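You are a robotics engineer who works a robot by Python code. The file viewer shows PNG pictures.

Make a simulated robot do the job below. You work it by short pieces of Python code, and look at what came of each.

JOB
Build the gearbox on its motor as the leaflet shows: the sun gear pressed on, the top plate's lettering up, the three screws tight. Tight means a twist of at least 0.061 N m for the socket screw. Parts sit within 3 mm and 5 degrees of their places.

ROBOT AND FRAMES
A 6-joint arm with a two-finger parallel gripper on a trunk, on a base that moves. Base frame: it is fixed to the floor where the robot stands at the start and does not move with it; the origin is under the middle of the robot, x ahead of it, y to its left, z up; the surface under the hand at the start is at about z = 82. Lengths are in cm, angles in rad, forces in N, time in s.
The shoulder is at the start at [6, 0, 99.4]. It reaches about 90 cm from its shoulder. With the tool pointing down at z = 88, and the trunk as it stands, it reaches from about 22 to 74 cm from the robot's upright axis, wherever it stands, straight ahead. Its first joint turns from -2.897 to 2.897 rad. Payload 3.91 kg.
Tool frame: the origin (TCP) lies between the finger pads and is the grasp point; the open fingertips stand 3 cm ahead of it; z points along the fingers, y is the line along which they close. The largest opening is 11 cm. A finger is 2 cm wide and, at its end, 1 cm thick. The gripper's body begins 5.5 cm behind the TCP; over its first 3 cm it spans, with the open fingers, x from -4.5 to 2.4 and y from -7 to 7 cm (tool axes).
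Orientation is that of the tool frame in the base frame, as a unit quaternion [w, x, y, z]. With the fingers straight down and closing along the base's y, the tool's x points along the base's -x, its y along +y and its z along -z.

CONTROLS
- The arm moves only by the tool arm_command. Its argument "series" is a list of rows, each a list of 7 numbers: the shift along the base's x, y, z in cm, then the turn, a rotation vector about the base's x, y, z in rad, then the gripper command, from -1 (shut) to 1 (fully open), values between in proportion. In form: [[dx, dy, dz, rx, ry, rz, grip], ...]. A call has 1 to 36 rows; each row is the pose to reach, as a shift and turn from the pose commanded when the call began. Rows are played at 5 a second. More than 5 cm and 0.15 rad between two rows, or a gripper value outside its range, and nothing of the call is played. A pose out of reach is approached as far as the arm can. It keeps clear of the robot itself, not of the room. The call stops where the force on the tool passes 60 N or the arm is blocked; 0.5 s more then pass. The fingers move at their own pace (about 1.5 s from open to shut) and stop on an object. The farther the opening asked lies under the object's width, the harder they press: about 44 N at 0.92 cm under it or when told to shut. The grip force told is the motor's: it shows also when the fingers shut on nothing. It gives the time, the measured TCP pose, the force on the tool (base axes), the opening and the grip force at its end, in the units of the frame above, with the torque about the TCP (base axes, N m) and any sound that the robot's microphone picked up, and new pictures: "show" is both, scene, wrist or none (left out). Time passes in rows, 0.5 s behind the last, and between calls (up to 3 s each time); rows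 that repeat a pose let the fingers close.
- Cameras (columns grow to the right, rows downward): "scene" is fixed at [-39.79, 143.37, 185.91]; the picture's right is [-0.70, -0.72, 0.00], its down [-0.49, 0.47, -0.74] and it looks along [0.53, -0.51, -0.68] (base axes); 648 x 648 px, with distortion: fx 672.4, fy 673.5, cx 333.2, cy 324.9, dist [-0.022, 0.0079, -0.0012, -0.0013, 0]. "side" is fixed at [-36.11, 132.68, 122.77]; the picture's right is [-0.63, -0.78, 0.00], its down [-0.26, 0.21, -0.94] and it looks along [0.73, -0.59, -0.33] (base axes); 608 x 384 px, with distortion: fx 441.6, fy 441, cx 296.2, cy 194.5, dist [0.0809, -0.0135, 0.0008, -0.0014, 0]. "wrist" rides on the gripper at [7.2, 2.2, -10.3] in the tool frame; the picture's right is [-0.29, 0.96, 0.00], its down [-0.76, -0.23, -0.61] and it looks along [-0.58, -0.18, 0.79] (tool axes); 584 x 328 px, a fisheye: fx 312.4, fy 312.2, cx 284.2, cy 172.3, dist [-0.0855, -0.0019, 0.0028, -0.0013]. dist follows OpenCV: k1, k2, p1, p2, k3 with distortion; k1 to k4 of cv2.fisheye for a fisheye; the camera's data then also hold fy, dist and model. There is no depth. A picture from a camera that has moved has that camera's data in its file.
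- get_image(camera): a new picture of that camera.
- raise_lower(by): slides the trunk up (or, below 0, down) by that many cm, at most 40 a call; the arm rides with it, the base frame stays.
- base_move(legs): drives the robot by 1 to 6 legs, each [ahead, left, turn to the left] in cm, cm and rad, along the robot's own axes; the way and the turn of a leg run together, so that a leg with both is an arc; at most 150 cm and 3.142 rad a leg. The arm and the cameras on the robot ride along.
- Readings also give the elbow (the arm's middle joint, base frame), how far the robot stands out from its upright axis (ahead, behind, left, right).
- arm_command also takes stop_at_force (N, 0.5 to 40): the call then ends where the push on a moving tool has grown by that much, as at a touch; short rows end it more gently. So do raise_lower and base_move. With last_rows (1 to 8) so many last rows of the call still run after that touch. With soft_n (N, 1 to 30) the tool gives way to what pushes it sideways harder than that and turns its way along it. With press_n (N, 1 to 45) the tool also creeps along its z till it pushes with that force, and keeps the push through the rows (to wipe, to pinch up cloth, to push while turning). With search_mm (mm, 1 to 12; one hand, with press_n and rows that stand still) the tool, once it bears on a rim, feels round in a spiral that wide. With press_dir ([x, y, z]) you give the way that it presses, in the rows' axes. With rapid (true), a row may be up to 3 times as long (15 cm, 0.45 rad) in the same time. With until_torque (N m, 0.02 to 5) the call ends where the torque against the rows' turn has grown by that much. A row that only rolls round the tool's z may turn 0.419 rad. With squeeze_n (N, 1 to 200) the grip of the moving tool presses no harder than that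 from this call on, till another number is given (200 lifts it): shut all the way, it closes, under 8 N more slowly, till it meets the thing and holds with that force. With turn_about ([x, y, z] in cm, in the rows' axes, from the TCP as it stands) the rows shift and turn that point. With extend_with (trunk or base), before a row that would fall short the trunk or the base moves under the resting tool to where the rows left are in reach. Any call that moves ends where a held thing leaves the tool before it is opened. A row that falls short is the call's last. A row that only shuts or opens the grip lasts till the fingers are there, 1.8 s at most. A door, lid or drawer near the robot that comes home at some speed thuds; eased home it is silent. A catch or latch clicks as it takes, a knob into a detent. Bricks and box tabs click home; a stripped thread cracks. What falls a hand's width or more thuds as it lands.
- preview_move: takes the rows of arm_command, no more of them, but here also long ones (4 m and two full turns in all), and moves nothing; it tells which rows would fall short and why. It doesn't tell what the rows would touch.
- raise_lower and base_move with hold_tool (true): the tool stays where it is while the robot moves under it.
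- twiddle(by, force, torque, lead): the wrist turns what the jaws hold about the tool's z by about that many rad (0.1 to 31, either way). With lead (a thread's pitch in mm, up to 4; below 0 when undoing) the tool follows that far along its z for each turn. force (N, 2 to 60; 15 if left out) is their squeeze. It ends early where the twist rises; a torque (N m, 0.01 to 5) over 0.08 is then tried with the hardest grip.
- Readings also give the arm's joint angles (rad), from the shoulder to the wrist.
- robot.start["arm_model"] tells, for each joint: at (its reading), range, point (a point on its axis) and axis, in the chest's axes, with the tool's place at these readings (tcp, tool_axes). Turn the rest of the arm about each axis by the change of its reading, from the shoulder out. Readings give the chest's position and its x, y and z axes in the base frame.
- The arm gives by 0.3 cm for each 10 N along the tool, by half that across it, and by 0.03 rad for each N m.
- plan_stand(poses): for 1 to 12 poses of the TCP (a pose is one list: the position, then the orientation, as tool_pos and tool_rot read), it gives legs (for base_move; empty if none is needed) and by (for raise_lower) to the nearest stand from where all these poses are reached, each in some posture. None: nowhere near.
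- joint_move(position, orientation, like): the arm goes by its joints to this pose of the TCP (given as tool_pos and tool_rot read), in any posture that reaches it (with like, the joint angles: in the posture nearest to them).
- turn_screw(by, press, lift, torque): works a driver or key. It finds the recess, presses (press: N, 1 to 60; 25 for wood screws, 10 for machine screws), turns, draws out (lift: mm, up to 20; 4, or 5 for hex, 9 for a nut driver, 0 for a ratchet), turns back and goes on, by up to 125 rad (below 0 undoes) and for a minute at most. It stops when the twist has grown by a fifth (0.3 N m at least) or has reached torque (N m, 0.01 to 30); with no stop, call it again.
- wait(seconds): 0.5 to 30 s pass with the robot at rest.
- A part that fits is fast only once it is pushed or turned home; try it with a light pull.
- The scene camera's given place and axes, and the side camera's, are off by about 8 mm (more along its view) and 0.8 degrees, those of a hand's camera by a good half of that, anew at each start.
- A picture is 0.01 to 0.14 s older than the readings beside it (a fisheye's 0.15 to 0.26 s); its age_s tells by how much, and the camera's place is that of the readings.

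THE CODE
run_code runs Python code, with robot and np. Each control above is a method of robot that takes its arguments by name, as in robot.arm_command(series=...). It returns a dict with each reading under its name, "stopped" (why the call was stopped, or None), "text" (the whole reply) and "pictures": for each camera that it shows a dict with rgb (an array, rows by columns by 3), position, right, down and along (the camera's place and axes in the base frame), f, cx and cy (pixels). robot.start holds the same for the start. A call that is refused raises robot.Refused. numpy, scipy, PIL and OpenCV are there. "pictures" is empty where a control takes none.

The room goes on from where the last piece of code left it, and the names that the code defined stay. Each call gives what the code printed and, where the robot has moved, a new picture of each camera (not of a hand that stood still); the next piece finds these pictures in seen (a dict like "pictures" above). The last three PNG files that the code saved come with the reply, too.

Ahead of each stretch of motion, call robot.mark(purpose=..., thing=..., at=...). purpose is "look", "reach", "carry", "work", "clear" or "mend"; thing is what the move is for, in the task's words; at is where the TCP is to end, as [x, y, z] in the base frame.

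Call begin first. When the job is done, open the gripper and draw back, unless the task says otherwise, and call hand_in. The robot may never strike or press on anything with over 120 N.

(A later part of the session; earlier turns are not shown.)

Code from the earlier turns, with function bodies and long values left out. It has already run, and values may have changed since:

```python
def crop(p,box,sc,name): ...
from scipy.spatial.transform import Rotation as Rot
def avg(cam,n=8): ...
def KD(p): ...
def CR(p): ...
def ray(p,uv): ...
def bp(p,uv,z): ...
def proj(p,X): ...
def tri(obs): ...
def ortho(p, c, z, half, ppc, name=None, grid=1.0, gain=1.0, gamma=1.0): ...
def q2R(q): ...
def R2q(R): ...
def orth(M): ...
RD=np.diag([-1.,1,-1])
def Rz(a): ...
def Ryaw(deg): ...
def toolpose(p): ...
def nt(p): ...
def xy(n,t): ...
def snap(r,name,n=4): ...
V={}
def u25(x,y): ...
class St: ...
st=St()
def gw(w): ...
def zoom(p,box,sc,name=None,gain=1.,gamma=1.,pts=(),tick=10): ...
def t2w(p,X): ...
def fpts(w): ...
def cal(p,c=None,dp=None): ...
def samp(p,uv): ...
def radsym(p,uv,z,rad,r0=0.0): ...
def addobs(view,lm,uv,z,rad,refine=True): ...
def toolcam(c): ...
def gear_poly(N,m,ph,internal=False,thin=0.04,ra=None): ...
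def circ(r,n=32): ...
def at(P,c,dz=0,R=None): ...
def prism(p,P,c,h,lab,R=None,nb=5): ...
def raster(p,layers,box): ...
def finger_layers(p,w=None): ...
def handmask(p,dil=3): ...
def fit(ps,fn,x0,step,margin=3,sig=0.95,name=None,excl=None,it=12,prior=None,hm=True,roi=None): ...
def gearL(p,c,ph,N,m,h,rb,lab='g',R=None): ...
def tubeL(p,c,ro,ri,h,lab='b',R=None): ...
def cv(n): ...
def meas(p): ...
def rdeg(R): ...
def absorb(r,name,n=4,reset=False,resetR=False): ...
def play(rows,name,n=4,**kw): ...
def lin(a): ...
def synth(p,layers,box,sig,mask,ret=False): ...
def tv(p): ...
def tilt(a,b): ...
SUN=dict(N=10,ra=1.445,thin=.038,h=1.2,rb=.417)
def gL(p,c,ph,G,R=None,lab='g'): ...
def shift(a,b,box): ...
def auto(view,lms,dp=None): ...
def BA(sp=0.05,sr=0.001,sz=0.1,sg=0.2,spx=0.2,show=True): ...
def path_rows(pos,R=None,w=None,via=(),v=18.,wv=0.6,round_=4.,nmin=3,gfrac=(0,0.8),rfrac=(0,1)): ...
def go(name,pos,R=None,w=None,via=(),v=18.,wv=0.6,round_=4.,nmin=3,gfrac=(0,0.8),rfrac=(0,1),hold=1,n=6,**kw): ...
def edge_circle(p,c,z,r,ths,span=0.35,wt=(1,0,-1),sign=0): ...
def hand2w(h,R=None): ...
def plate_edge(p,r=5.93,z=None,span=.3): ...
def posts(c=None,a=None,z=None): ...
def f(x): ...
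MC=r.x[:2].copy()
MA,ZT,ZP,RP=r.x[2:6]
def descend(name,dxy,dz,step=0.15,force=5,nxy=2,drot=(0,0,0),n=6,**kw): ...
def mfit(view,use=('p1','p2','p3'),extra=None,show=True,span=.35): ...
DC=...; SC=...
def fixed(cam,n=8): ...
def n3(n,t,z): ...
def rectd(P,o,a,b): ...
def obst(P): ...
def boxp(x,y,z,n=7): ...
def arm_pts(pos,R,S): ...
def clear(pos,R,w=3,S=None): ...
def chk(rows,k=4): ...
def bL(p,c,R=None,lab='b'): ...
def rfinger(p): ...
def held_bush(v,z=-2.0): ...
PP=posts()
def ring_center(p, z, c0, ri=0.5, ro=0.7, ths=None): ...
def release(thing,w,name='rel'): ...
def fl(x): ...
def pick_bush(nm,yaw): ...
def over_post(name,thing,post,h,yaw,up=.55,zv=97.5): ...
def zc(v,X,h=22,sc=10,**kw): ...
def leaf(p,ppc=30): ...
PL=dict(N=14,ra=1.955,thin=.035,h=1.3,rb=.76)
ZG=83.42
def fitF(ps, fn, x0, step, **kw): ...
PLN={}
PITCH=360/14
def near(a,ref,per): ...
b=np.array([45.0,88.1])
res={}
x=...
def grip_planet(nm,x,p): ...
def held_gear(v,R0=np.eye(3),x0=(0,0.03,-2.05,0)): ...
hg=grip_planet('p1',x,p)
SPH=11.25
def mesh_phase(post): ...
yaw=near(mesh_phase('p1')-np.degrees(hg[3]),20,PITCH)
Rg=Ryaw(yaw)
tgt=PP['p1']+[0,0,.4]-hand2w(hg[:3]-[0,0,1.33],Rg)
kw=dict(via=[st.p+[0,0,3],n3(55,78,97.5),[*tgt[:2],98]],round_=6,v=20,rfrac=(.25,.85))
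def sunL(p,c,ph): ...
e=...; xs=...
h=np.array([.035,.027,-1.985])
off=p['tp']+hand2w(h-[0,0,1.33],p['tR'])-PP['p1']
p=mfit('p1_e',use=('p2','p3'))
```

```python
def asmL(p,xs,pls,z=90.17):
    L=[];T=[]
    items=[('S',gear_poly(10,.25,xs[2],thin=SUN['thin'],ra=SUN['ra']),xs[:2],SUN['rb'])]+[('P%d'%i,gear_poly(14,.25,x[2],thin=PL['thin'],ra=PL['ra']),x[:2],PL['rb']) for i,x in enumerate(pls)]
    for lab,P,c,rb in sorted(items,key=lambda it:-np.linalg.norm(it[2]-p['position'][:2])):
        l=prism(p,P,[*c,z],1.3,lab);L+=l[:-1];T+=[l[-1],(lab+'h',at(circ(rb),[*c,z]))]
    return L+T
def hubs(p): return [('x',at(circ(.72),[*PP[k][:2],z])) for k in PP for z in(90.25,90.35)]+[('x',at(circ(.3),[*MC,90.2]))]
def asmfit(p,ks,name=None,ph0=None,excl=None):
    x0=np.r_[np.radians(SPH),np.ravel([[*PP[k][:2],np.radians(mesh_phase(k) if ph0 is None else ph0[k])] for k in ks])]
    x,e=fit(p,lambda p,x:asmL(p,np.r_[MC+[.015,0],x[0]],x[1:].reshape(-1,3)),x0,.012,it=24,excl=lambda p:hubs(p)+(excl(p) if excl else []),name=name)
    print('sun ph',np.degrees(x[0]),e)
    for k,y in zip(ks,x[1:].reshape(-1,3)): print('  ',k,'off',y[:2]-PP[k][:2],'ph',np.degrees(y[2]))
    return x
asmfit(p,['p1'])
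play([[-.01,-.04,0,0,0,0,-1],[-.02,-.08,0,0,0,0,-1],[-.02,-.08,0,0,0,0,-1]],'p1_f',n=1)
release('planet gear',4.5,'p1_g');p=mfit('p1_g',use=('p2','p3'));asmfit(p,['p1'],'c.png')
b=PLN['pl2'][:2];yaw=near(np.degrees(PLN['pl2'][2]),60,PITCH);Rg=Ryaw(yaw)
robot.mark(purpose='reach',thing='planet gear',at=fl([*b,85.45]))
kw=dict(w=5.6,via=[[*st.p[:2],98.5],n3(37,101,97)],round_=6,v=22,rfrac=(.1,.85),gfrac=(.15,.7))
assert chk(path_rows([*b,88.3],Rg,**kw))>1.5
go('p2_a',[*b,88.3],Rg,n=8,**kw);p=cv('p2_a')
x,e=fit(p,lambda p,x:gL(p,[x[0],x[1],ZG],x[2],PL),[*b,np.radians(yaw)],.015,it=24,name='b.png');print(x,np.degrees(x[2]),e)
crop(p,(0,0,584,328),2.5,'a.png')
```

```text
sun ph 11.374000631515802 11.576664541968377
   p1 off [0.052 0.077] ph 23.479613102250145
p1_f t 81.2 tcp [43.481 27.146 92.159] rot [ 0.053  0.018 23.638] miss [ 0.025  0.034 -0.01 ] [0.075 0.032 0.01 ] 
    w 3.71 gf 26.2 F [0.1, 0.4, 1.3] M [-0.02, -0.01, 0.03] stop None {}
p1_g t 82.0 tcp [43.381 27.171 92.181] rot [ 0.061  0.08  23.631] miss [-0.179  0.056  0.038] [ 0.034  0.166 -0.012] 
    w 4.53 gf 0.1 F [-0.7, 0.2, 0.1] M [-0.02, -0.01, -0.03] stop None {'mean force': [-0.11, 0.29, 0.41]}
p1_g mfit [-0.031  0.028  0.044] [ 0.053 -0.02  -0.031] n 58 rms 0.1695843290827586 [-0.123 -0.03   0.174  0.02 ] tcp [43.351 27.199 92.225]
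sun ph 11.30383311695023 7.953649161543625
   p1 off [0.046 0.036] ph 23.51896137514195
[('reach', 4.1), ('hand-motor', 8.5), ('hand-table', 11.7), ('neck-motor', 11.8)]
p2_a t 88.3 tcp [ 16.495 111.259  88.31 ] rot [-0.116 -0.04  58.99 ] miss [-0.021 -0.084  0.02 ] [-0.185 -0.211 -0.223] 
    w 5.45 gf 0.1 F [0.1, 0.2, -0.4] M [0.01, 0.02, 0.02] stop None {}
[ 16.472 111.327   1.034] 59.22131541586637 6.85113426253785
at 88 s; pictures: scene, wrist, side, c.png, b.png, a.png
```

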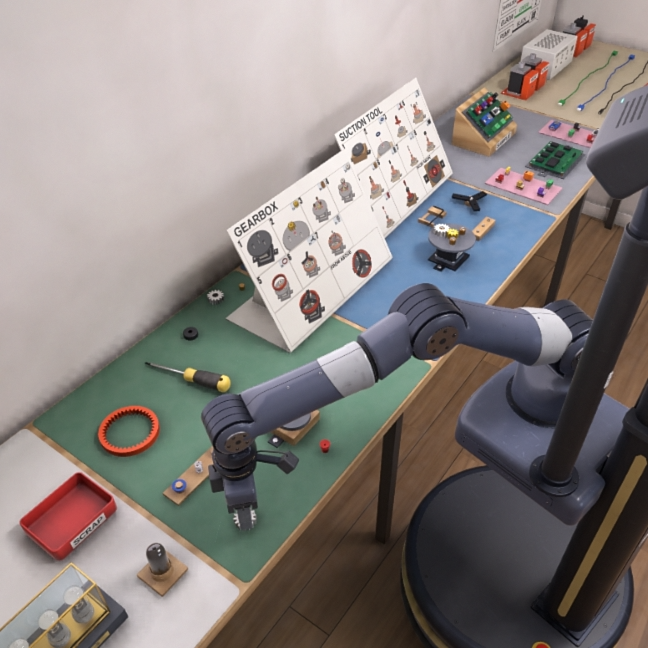

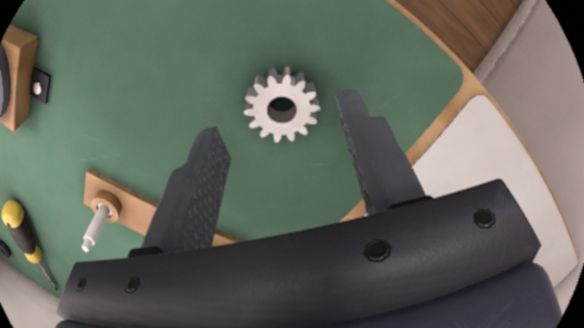

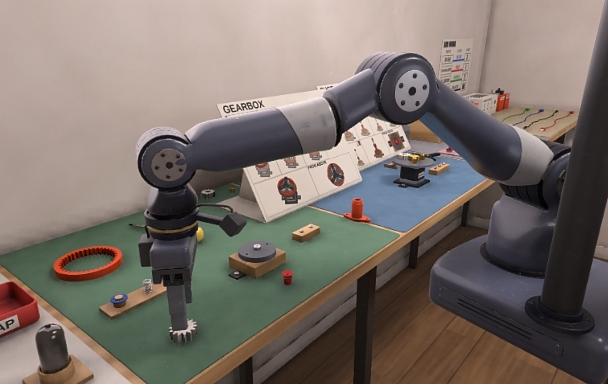

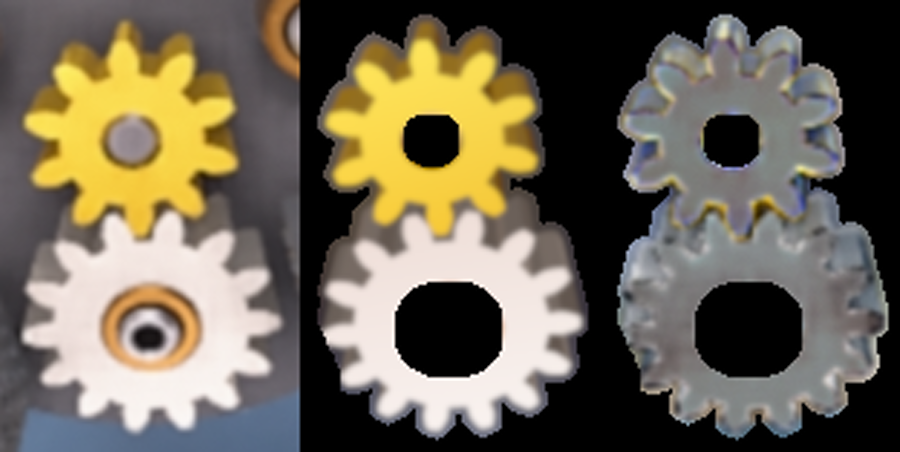

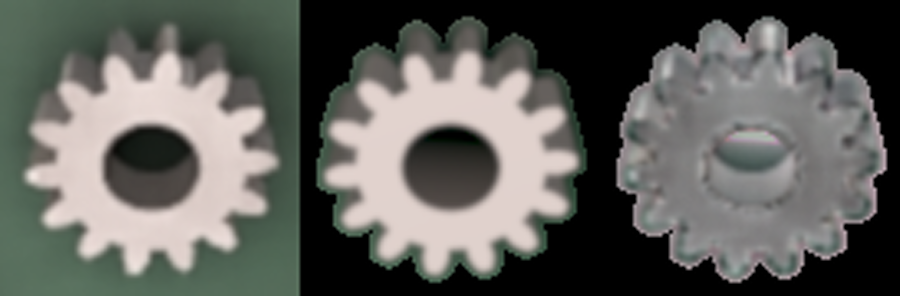

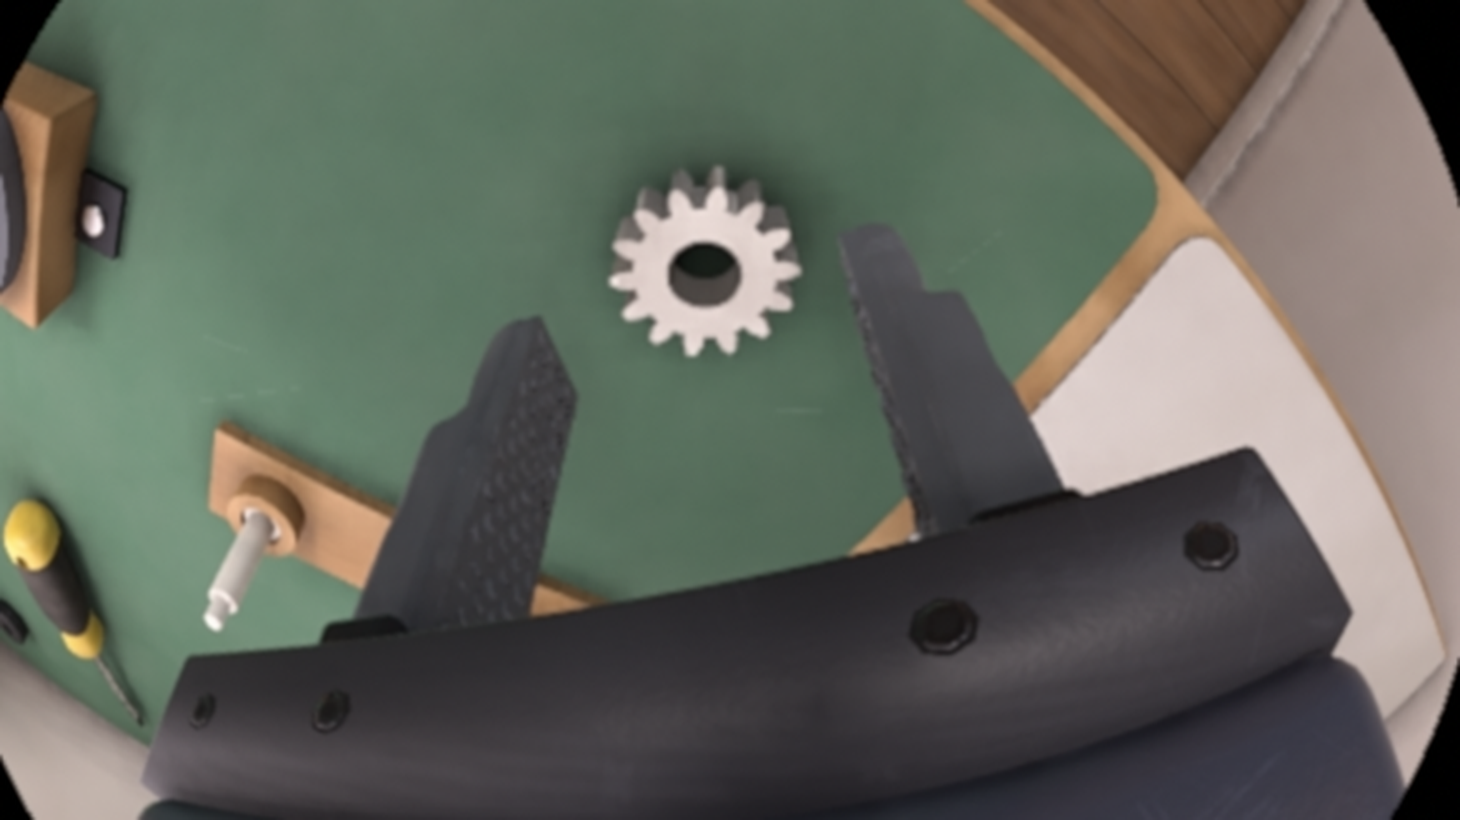

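```python
SPH=11.33
hg=grip_planet('p2',x,p);print('z from mat',ZG-V['p2_c']['tp'][2])
yaw=near(mesh_phase('p2')-np.degrees(hg[3]),72,PITCH);print(yaw)
Rg=Ryaw(yaw);tgt=PP['p2']+[0,0,.4]-hand2w(hg[:3]-[0,0,1.33],Rg)
kw=dict(via=[n3(36.7,104,97.5),[*tgt[:2],98]],round_=6,v=22,rfrac=(.2,.85))
assert chk(path_rows(tgt,Rg,**kw))>1
robot.mark(purpose='carry',thing='planet gear',at=fl([*tgt[:2],92.2]))
p=go('p2_d',tgt,Rg,n=8,hold=2,**kw)
p=mfit('p2_d',use=('p3',))
zoom(p,(130,20,430,240),4.5,'a.png',tick=20,pts=proj(p,list(PP.values())))
hg2=held_gear('p2_d');print(p['tp']+hand2w(hg[:3]-[0,0,1.33],p['tR'])-PP['p2'],rdeg(p['tR']))
```

```text
[('reach', 4.4), ('hand-table', 8.9), ('neck-table', 12.2), ('wrist-table', 19.4)]
p2_b t 89.7 tcp [ 16.527 111.345  85.472] rot [-0.11   0.002 59.131] miss [ 0.114 -0.002  0.05 ] [-0.221 -0.12  -0.351] 
    w 4.93 gf 0.1 F [-0.1, 0.4, 0.2] M [0.05, 0.02, -0.01] stop None {}
p2_c t 91.0 tcp [ 16.49  111.312  85.46 ] rot [-0.038 -0.024 59.225] miss [-0.022 -0.08   0.001] [ 0.039 -0.043  0.016] 
    w 3.75 gf 25.8 F [0.3, 0.6, 0.0] M [0.02, 0.0, -0.01] stop None {'mean force': [0.09, -0.22, -0.13]}
held [ 0.01   0.029 -2.061 -0.005] 14.573748123919067 [ 0.031  0.024 -2.098 -0.004 -0.004 -0.014] 14.441279278353482
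z from mat -2.0403507335945363
75.13093150691344
[('reach', 4.7), ('hand-motor', 9.2), ('hand-table', 10.3), ('neck-motor', 12.5)]
p2_d t 97.5 tcp [39.462 23.797 94.316] rot [-0.019 -0.008 75.12 ] miss [-0.122 -0.02   0.008] [-0.022 -0.04  -0.026] 
    w 3.74 gf 25.7 F [-0.8, 0.3, 0.2] M [0.01, -0.03, 0.01] stop None {'mean force': [-0.05, -0.17, 0.15]}
p2_d mfit [-0.003  0.019 -0.082] [-0.009  0.007 -0.001] n 26 rms 0.14211956367266837 [ -1.94  -10.261] tcp [39.459 23.816 94.234]
held [-0.003  0.031 -2.033 -0.006] 20.329304237669415 [ 0.039  0.011 -2.101 -0.008 -0.003 -0.016] 20.254748883732045
[-0.054  0.01   0.321] [-0.021  0.003 75.119]
at 97 s; pictures: scene, wrist, side, a.png, b.png
```

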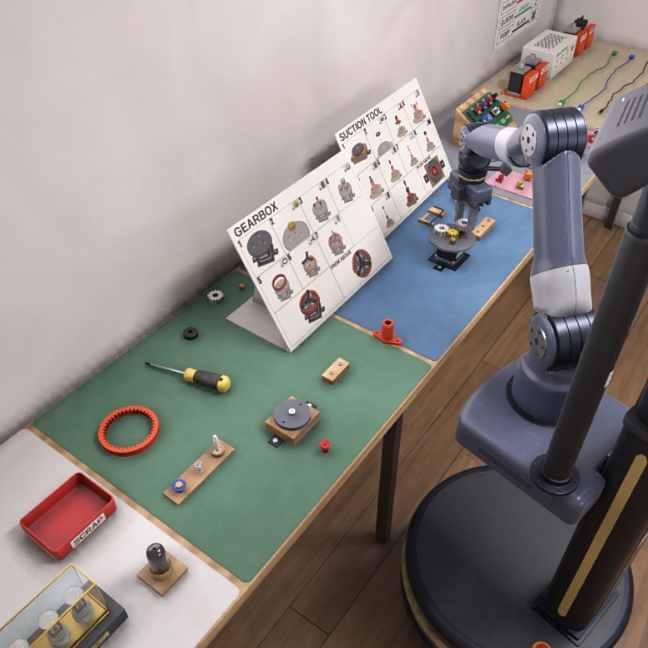

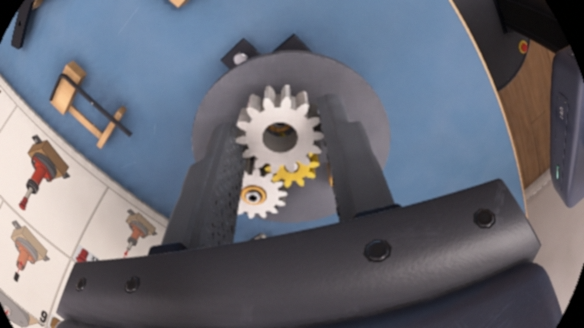

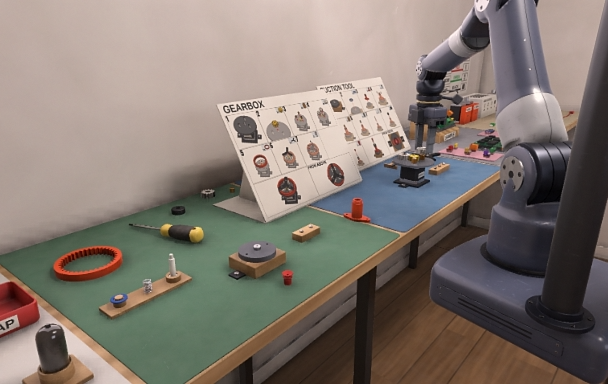

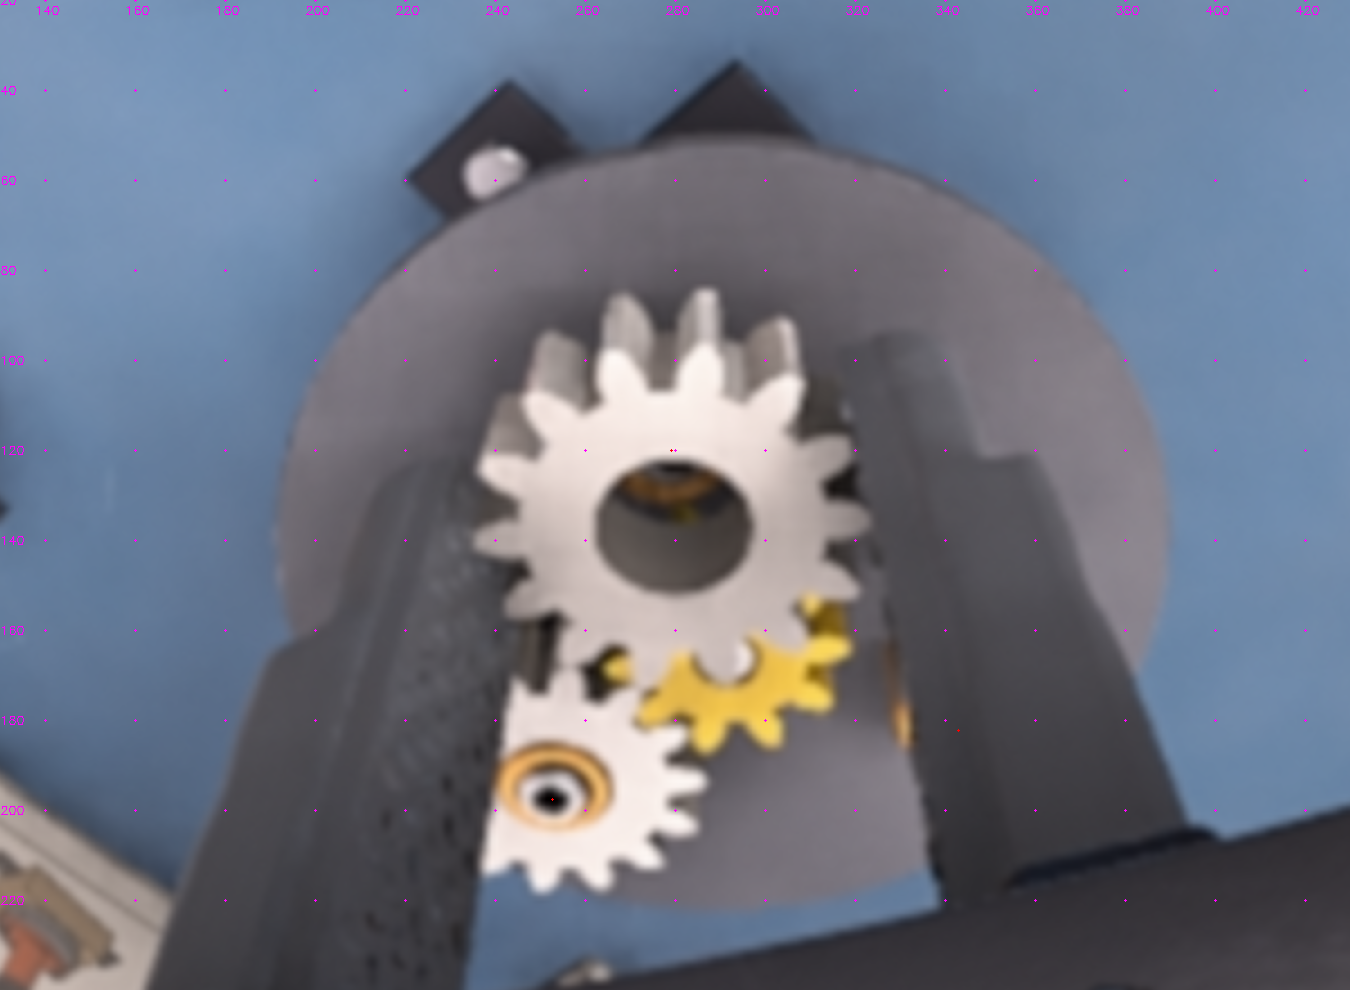

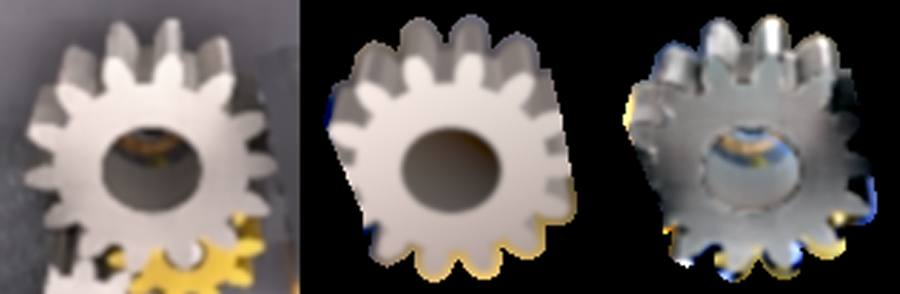

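```python
p=mfit('p2_d',use=('p1',))
h=np.array([.002,.03,-2.045]);off=p['tp']+hand2w(h-[0,0,1.33],p['tR'])-PP['p2'];print(off)
assert np.abs(off[:2]).max()<.2
p=descend('p2_e',-off[:2]*.9,-(off[2]+ZT-ZP+.25),step=.18,force=4)
p=mfit('p2_e',use=());zoom(p,(130,20,430,250),4,'a.png',tick=20,pts=proj(p,list(PP.values())))
print(p['tp']+hand2w(h,p['tR'])-PP['p2'])
```

```text
p2_d mfit [-0.008  0.019 -0.087] [-0.009 -0.019  0.013] n 25 rms 0.1441684433924848 [ 0.157 -0.054] tcp [39.454 23.816 94.229]
[-0.06   0.003  0.333]
p2_e t 99.3 tcp [39.525 23.824 93.736] rot [-0.021 -0.03  75.109] miss [-0.023  0.024  1.729] [ 0.011 -0.065 -0.043] 
    w 3.74 gf 26.0 F [0.2, -0.6, 1.0] M [0.0, 0.0, 0.02] stop stopped in row 7: the force on the tool changed by as much as was asked; the commanded pose now lies on the row's line, as far along as the tool got {'stopped in row 7': "the force on the tool changed by as much as was asked; the commanded pose now lies on the row's line, as far along as the tool got"}
p2_e mfit [ 0.021  0.13  -0.092] [0.008 0.002 0.   ] n 24 rms 0.10871706031986036 [] tcp [39.546 23.954 93.644]
[0.03  0.141 1.078]
at 99 s; pictures: scene, wrist, side, a.png
```

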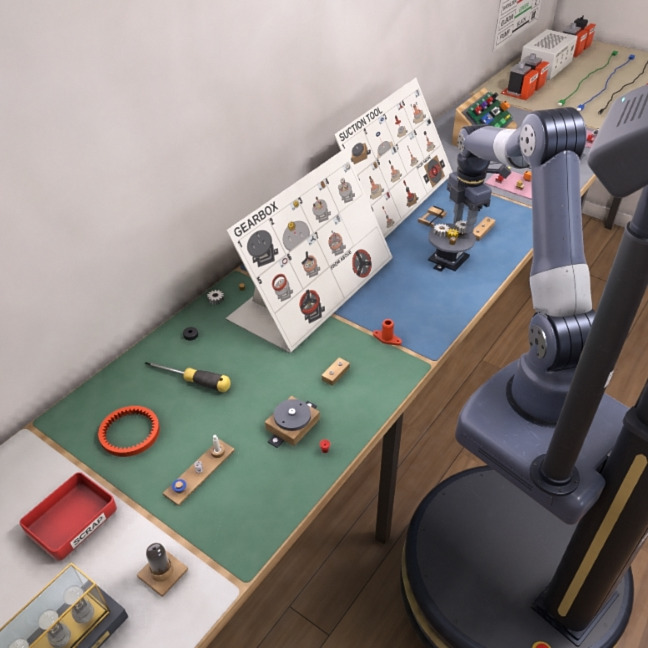

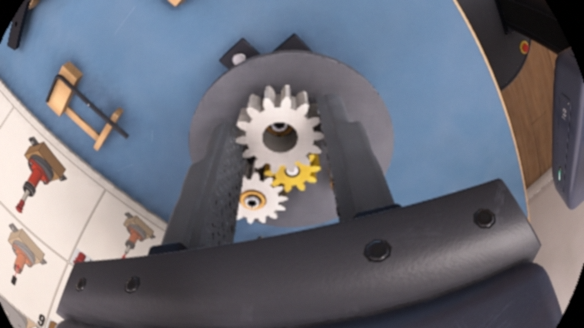

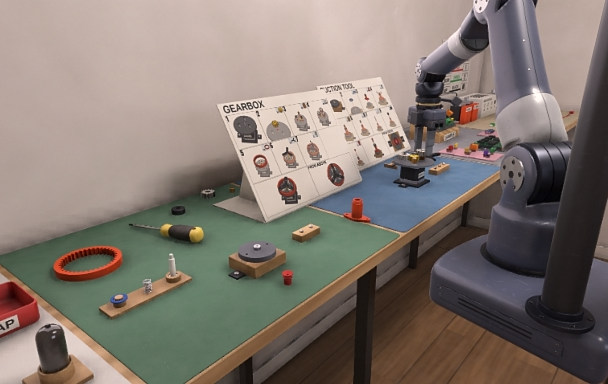

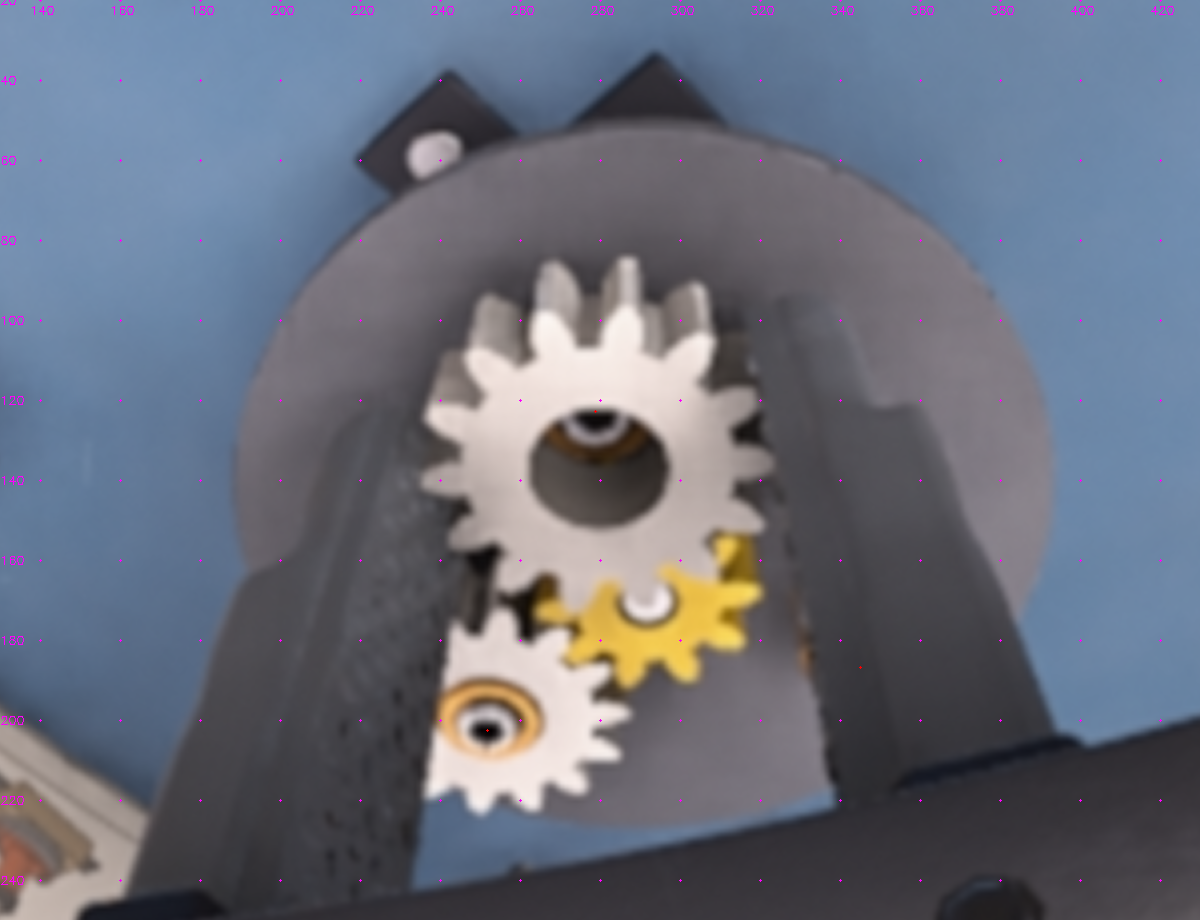

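```python
p=mfit('p2_e',use=('p1',));off=p['tp']+hand2w(h-[0,0,1.33],p['tR'])-PP['p2'];print(off)
for k in('p2_d','p2_e','p1_d','p1_e','m_b','m_c'):
    r=V[k]['r'];print(k,r['joint angles'],r['chest position'],r['chest axes'][2],r['robot x, y, heading'],r['tool_pos'],toolpose(V[k])[0])
d=-off[:2]
rows=[[*(d*.6),.06,0,0,0,-1],[*d,.06,0,0,0,-1],[*d,0.02,0,0,0,-1]]+[[*d,-z,0,0,0,-1] for z in np.arange(.1,1.8,.16)]
p=play(rows,'p2_f',n=6,stop_at_force=4)
p=mfit('p2_f',use=());zoom(p,(130,20,430,250),4,'a.png',tick=20,pts=proj(p,list(PP.values())))
print(p['tp']+hand2w(h,p['tR'])-PP['p2'])
```

```text
p2_e mfit [ 0.016  0.124 -0.111] [ 0.025 -0.022 -0.   ] n 24 rms 0.12120942639167608 [ 0.071 -0.119] tcp [39.54  23.948 93.625]
[ 0.027  0.137 -0.271]
p2_d [0.525, 0.648, 0.0, 1.304, 0.002, 1.187, -1.841] [-9.42, 48.95, 99.39] [0.0007, -0.0001, 1.0] [-9.87, 49.24, 0.003] [39.51, 23.86, 94.37] [39.273 23.71  94.271]
p2_e [0.522, 0.66, 0.0, 1.309, 0.002, 1.173, -1.84] [-9.42, 48.95, 99.38] [0.0007, -0.0001, 1.0] [-9.87, 49.24, 0.003] [39.51, 23.85, 93.8] [39.539 23.798 93.672]
p1_d [0.429, 0.698, 0.0, 1.225, 0.002, 1.22, -0.846] [-9.36, 48.9, 99.44] [0.0008, 0.0, 1.0] [-9.87, 49.24, 0.003] [43.39, 27.24, 94.22] [43.42  27.17  94.257]
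p1_e [0.428, 0.724, 0.0, 1.246, 0.0, 1.171, -0.845] [-9.35, 48.88, 99.44] [0.0009, -0.0002, 1.0] [-9.87, 49.24, 0.003] [43.42, 27.22, 92.18] [43.549 27.187 92.151]
m_b [0.461, 0.639, 0.0, 1.321, -0.002, 1.18, -0.663] [-9.55, 49.0, 99.35] [0.0007, 0.0, 1.0] [-9.87, 49.24, 0.003] [40.56, 26.76, 94.27] [40.565 26.557 94.278]
m_c [0.459, 0.649, 0.0, 1.328, -0.002, 1.161, -0.661] [-9.55, 48.99, 99.35] [0.0007, -0.0001, 1.0] [-9.87, 49.24, 0.003] [40.64, 26.78, 93.59] [40.682 26.725 93.43 ]
p2_f t 102.8 tcp [39.623 23.719 92.214] rot [-0.034  0.006 75.126] miss [0.125 0.032 0.178] [-0.063  0.006  0.015] 
    w 3.74 gf 25.9 F [-0.5, 0.5, 1.7] M [-0.01, 0.03, 0.0] stop stopped in row 14: the force on the tool changed by as much as was asked; the commanded pose now lies on the row's line, as far along as the tool got {'stopped in row 14': "the force on the tool changed by as much as was asked; the commanded pose now lies on the row's line, as far along as the tool got"}
p2_f mfit [-0.078  0.097  0.022] [0.002 0.002 0.002] n 16 rms 0.07019048496200163 [] tcp [39.545 23.816 92.236]
[ 0.029  0.003 -0.33 ]
at 103 s; pictures: scene, wrist, side, a.png
```

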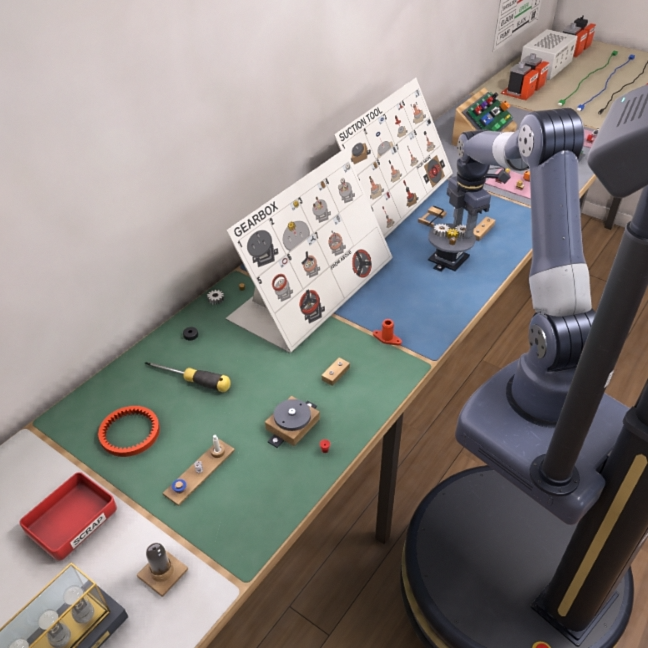

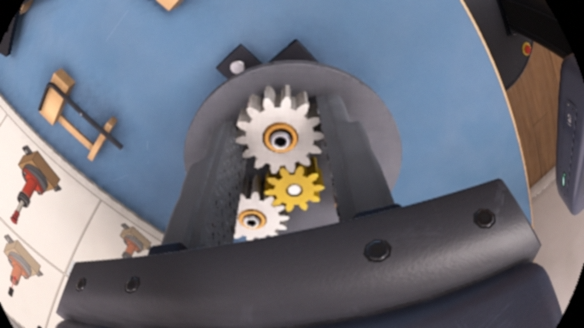

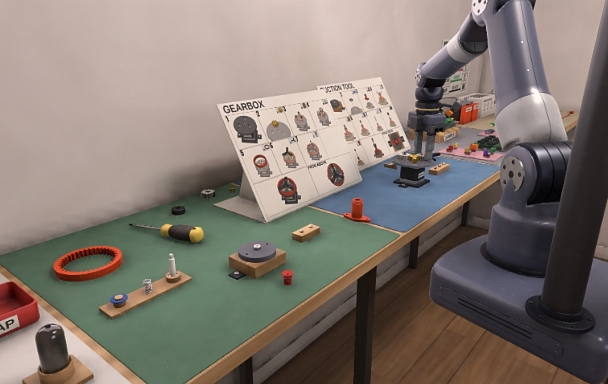

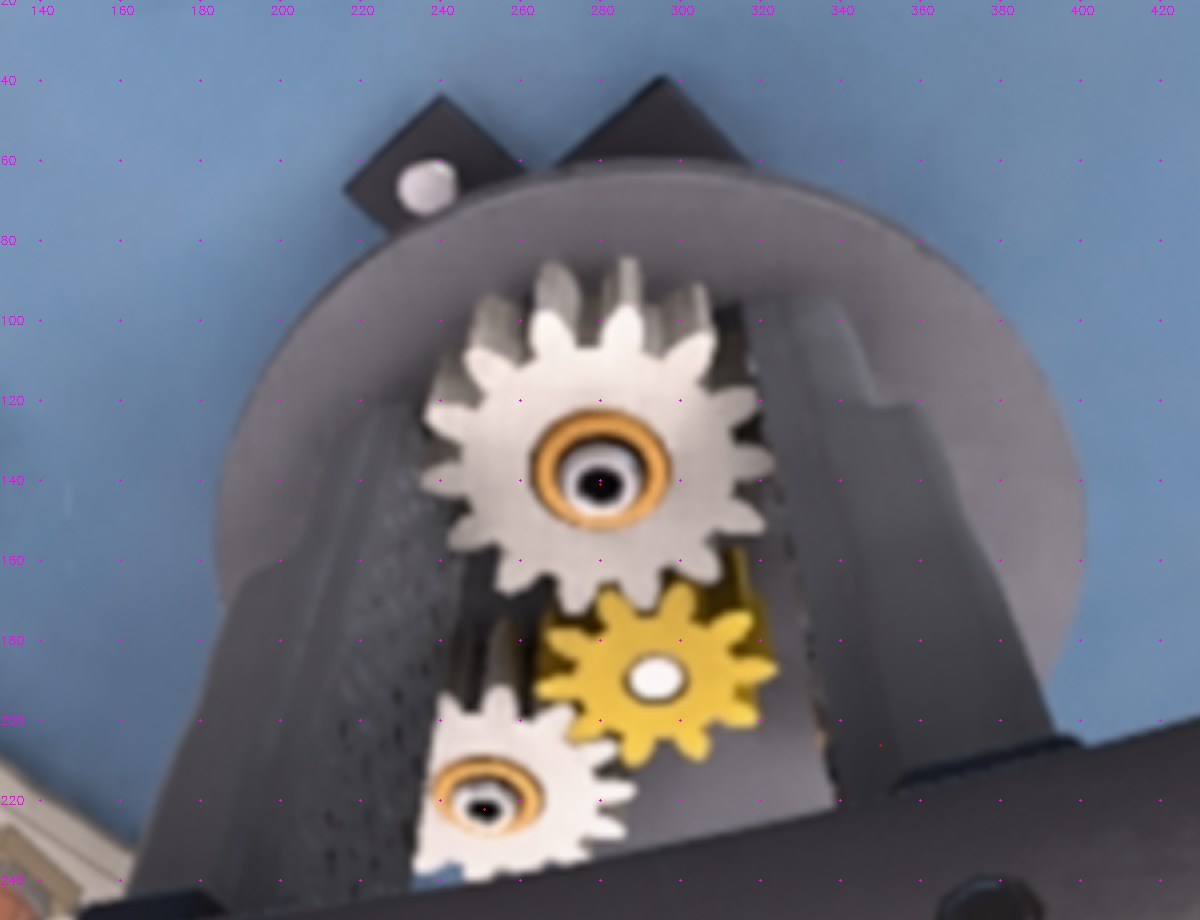

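```python
print('leg',nt(bp(SC,(384,544),0)),nt(bp(SC,(376,540),0)),nt(bp(SC,(389,538),0)))
S3=fixed('scene');D3=fixed('side')
zoom(S3,(370,330,648,570),4,'a.png',tick=20);zoom(D3,(400,150,608,384),4,'b.png',tick=20)
G3=np.array([*PLN['pl3'][:2],0]);ph3=np.degrees(PLN['pl3'][2])
def Rlean(yaw,beta): return Rz(np.radians(yaw))@Rot.from_rotvec([0,-np.radians(beta),0]).as_matrix()@RD  # beta>0: leans to the camera's side
def grasp3(yaw,beta,g=G3,zlow=82.3,dx=0.):
    R=Rlean(yaw,beta);b=np.radians(beta);f=Rz(np.radians(yaw))[:,0]
    tip=np.r_[g[:2],zlow+abs(np.sin(b))]+f*(dx+0.45*np.sign(b)*min(1,abs(beta)/30))
    return tip-2.96*R[:,2],R
out=[]
for tb in(70,74,78,84,90):
  for nb in(3,5):
    S=n3(nb+5.9,tb-1.1,99.4);best=[]
    for yaw in ph3+PITCH*np.arange(-5,8):
        for beta in range(-45,50,5):
            P,R=grasp3(yaw,beta);c=clear(P,R,5.0,S)
            if c['reach']<2: continue
            c.pop('reach');k=min(c,key=c.get);best.append((round(c[k],1),k,round(yaw),beta))
    print(tb,nb,[(float(a),b,c,d) for a,b,c,d in sorted(best,reverse=True)[:5]])
```

```text
leg [36.192 54.537] [38.894 54.842] [36.044 51.955]
70 3 [(1.4, 'finger-wall', 143, -45), (1.3, 'hand-wall', -37, 45), (1.3, 'finger-wall', 143, -40), (0.7, 'hand-wall', -37, 40), (0.4, 'fore-G', 143, -35)]
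70 5 [(1.4, 'finger-wall', 143, -45), (1.3, 'hand-wall', -37, 45), (1.3, 'finger-wall', 143, -40), (0.7, 'hand-wall', -37, 40), (0.4, 'fore-G', 143, -35)]
74 3 [(1.4, 'finger-wall', 143, -45), (1.3, 'hand-wall', -37, 45), (1.3, 'finger-wall', 143, -40), (0.8, 'fore-G', 143, -35), (0.7, 'hand-wall', -37, 40)]
74 5 [(1.4, 'finger-wall', 143, -45), (1.3, 'hand-wall', -37, 45), (1.3, 'finger-wall', 143, -40), (0.8, 'fore-G', 143, -35), (0.7, 'hand-wall', -37, 40)]
78 3 [(1.4, 'finger-wall', 143, -45), (1.3, 'hand-wall', -37, 45), (1.3, 'finger-wall', 143, -40), (1.1, 'fore-G', 143, -35), (0.7, 'hand-wall', -37, 40)]
78 5 [(1.4, 'finger-wall', 143, -45), (1.3, 'hand-wall', -37, 45), (1.3, 'finger-wall', 143, -40), (1.1, 'fore-G', 143, -35), (0.7, 'hand-wall', -37, 40)]
84 3 [(1.4, 'finger-wall', 143, -45), (1.3, 'hand-wall', -37, 45), (1.3, 'finger-wall', 143, -35), (1.3, 'finger-wall', 143, -40), (0.7, 'hand-wall', -37, 40)]
84 5 [(1.4, 'finger-wall', 143, -45), (1.3, 'hand-wall', -37, 45), (1.3, 'finger-wall', 143, -35), (1.3, 'finger-wall', 143, -40), (0.7, 'hand-wall', -37, 40)]
90 3 [(1.4, 'finger-wall', 143, -45), (1.3, 'hand-wall', -37, 45), (1.3, 'finger-wall', 143, -35), (1.3, 'finger-wall', 143, -40), (0.8, 'hand-wall', 143, -30)]
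90 5 [(1.4, 'finger-wall', 143, -45), (1.3, 'hand-wall', -37, 45), (1.3, 'finger-wall', 143, -35), (1.3, 'finger-wall', 143, -40), (0.8, 'hand-wall', 143, -30)]
at 103 s; pictures: a.png, b.png
```

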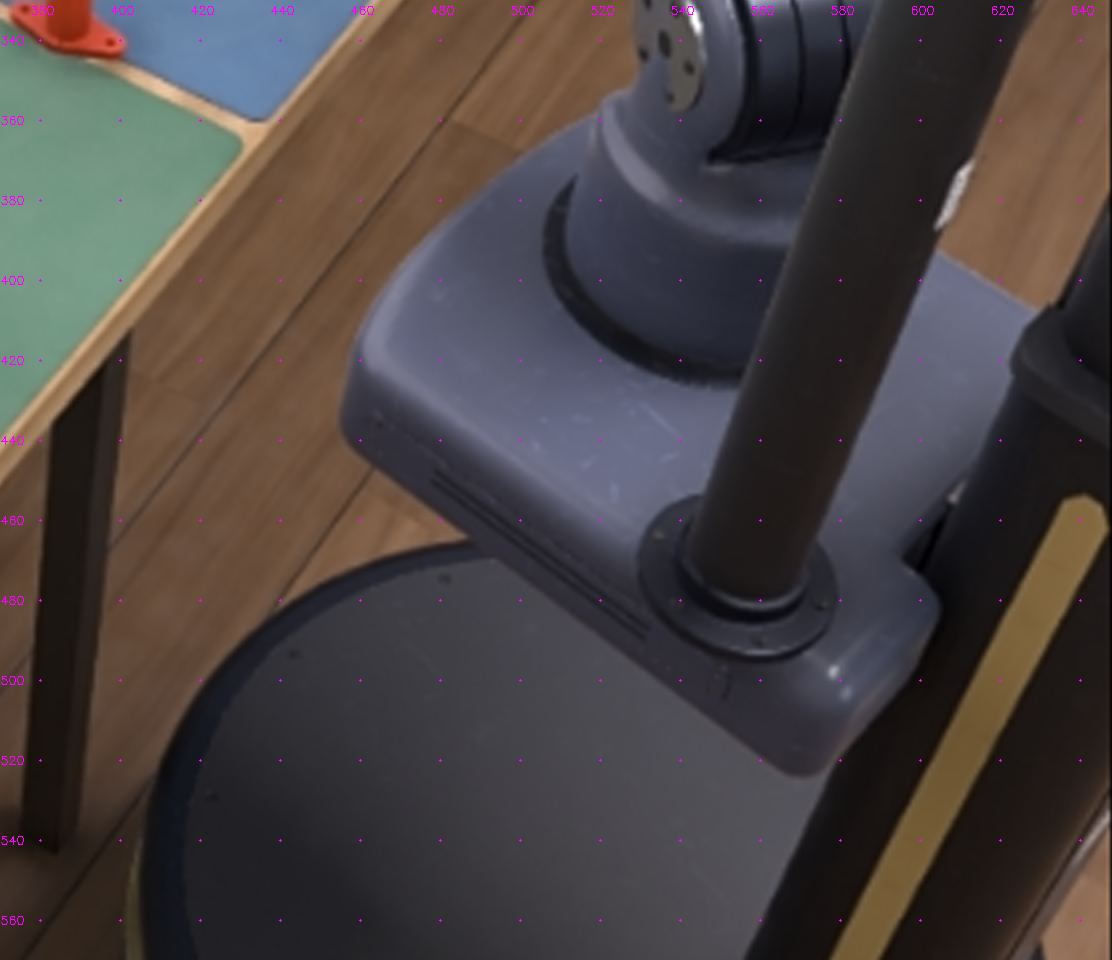

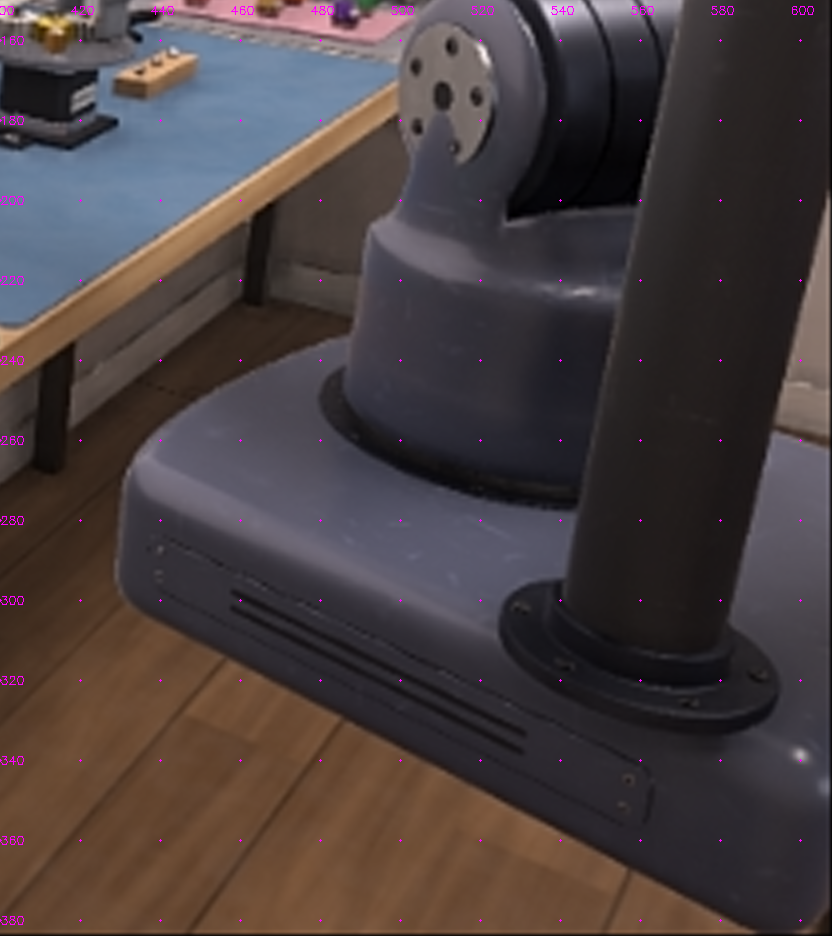

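```python
X,e=tri([(SC,(457,439)),(DC,(430,299))]);print('chest corner',X,X[:2]-[-9.6,49],nt(X),e)
for u in[(462,408),(475,392),(495,374)]: print(nt(bp(SC,u,82.5)))
print('front edge',nt(bp(SC,(437,367),82)),nt(bp(SC,(300,526),82)))
def ik(pos,R,S,head=0.0047):
    A=arm_pts(np.array(pos,float),R,S)
    if A is None: return None
    Wc,Eb,fd,D=A;az=np.arctan2(*(Wc-S)[:2][::-1]);a2=np.array([-np.sin(az),np.cos(az),0])
    ax=np.cross(fd,R[:,2]);j6=np.arctan2(np.linalg.norm(ax),fd@R[:,2]);ax/=np.linalg.norm(ax)
    j5=np.arctan2(np.cross(a2,ax)@fd,a2@ax);j7=np.arctan2(np.cross(ax,R[:,1])@R[:,2],ax@R[:,1])
    return np.array([-(az-head),j5,j6,j7,D])
S=np.array(st.r['chest position'])+6*np.array(st.r['chest axes'][0]);print(ik(st.p,st.R,S),st.r['joint angles'])
RG=np.array([47.39,115.74])
for nb,tb in((4,63),(4,66),(4,69),(3,66)):
    S=n3(nb+5.9,tb-1.1,99.4)
    for beta in(-42,-45):
        yaw=near(ph3,143,PITCH);P,R=grasp3(yaw,beta);c=clear(P,R,5,S)
        P2,R2=grasp3(126.4,beta,PP['p3'],89.05)
        print(nb,tb,beta,[(k,round(float(v),1)) for k,v in sorted(c.items(),key=lambda x:x[1])[:6]],ik(P,R,S),ik(P2,R2,S),ik(P2+[0,0,6],R2,S))
    d=RG-S[:2];d/=np.linalg.norm(d);print('   ring',ik([*(RG-5.2*d),85.5],Ryaw(np.degrees(np.arctan2(d[1],d[0]))+90),S))
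```

```text
chest corner [ 5.29  65.748 75.07 ] [14.89  16.748] [17.298 63.657] [array([-1. , -0.1]), array([1.2, 0.1])]
[18.019 61.718]
[17.875 56.313]
[16.777 49.252]
front edge [27.964 54.22 ] [ 28.298 101.547]
[ 0.534 -0.     1.137 -1.841 51.629] [0.525, 0.681, 0.0, 1.321, 0.0, 1.14, -1.841]
4 63 -42 [('finger-wall', 1.4), ('fore-G', 1.4), ('hand-wall', 2.0), ('wrist-G', 3.2), ('hand-table', 4.1), ('neck-G', 4.8)] [-0.419 -0.787  0.974 -1.697 63.545] [ 0.609 -1.131  0.243 -1.771 38.593] [ 0.609 -0.673  0.357 -2.249 40.23 ]
4 63 -45 [('finger-wall', 1.4), ('fore-G', 2.0), ('hand-wall', 2.3), ('hand-table', 3.7), ('wrist-G', 3.7), ('neck-G', 5.0)] [-0.431 -0.865  0.959 -1.627 63.111] [ 0.601 -1.493  0.238 -1.406 37.611] [ 0.601 -0.884  0.309 -2.037 39.166]
   ring [-0.82   0.     1.459 -1.571 67.389]
4 66 -42 [('finger-wall', 1.4), ('fore-G', 1.7), ('hand-wall', 2.0), ('wrist-G', 3.2), ('hand-table', 4.1), ('neck-G', 4.8)] [-0.372 -0.793  0.928 -1.715 62.904] [ 0.662 -0.973  0.224 -1.971 40.735] [ 0.662 -0.568  0.349 -2.392 42.29 ]
4 66 -45 [('finger-wall', 1.4), ('fore-G', 2.3), ('hand-wall', 2.3), ('hand-table', 3.7), ('wrist-G', 3.7), ('neck-G', 5.0)] [-0.384 -0.875  0.911 -1.64  62.435] [ 0.655 -1.37   0.204 -1.571 39.747] [ 0.655 -0.763  0.292 -2.196 41.221]
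   ring [-0.786  0.     1.38  -1.571 65.647]
4 69 -42 [('finger-wall', 1.4), ('fore-G', 1.9), ('hand-wall', 2.0), ('wrist-G', 3.1), ('hand-table', 4.1), ('neck-G', 4.8)] [-0.325 -0.796  0.885 -1.739 62.402] [ 0.709 -0.785  0.219 -2.195 42.981] [ 0.709 -0.46   0.353 -2.533 44.457]
4 69 -45 [('finger-wall', 1.4), ('hand-wall', 2.3), ('fore-G', 2.5), ('wrist-G', 3.7), ('hand-table', 3.7), ('neck-G', 5.0)] [-0.337 -0.883  0.867 -1.658 61.896] [ 0.704 -1.18   0.18  -1.799 41.988] [ 0.704 -0.627  0.286 -2.366 43.386]
   ring [-0.75   0.     1.319 -1.571 63.992]
3 66 -42 [('finger-wall', 1.4), ('fore-G', 1.7), ('hand-wall', 2.0), ('wrist-G', 3.1), ('hand-table', 4.1), ('neck-G', 4.8)] [-0.369 -0.775  0.95  -1.747 63.886] [ 0.643 -0.96   0.241 -1.972 41.396] [ 0.643 -0.582  0.364 -2.367 42.927]
3 66 -45 [('finger-wall', 1.4), ('fore-G', 2.3), ('hand-wall', 2.3), ('wrist-G', 3.7), ('hand-table', 3.7), ('neck-G', 5.0)] [-0.381 -0.856  0.93  -1.674 63.414] [ 0.637 -1.325  0.22  -1.604 40.414] [ 0.637 -0.771  0.308 -2.177 41.865]
   ring [-0.778  0.     1.415 -1.571 66.468]
at 103 s; pictures: none, as the robot has not moved
```

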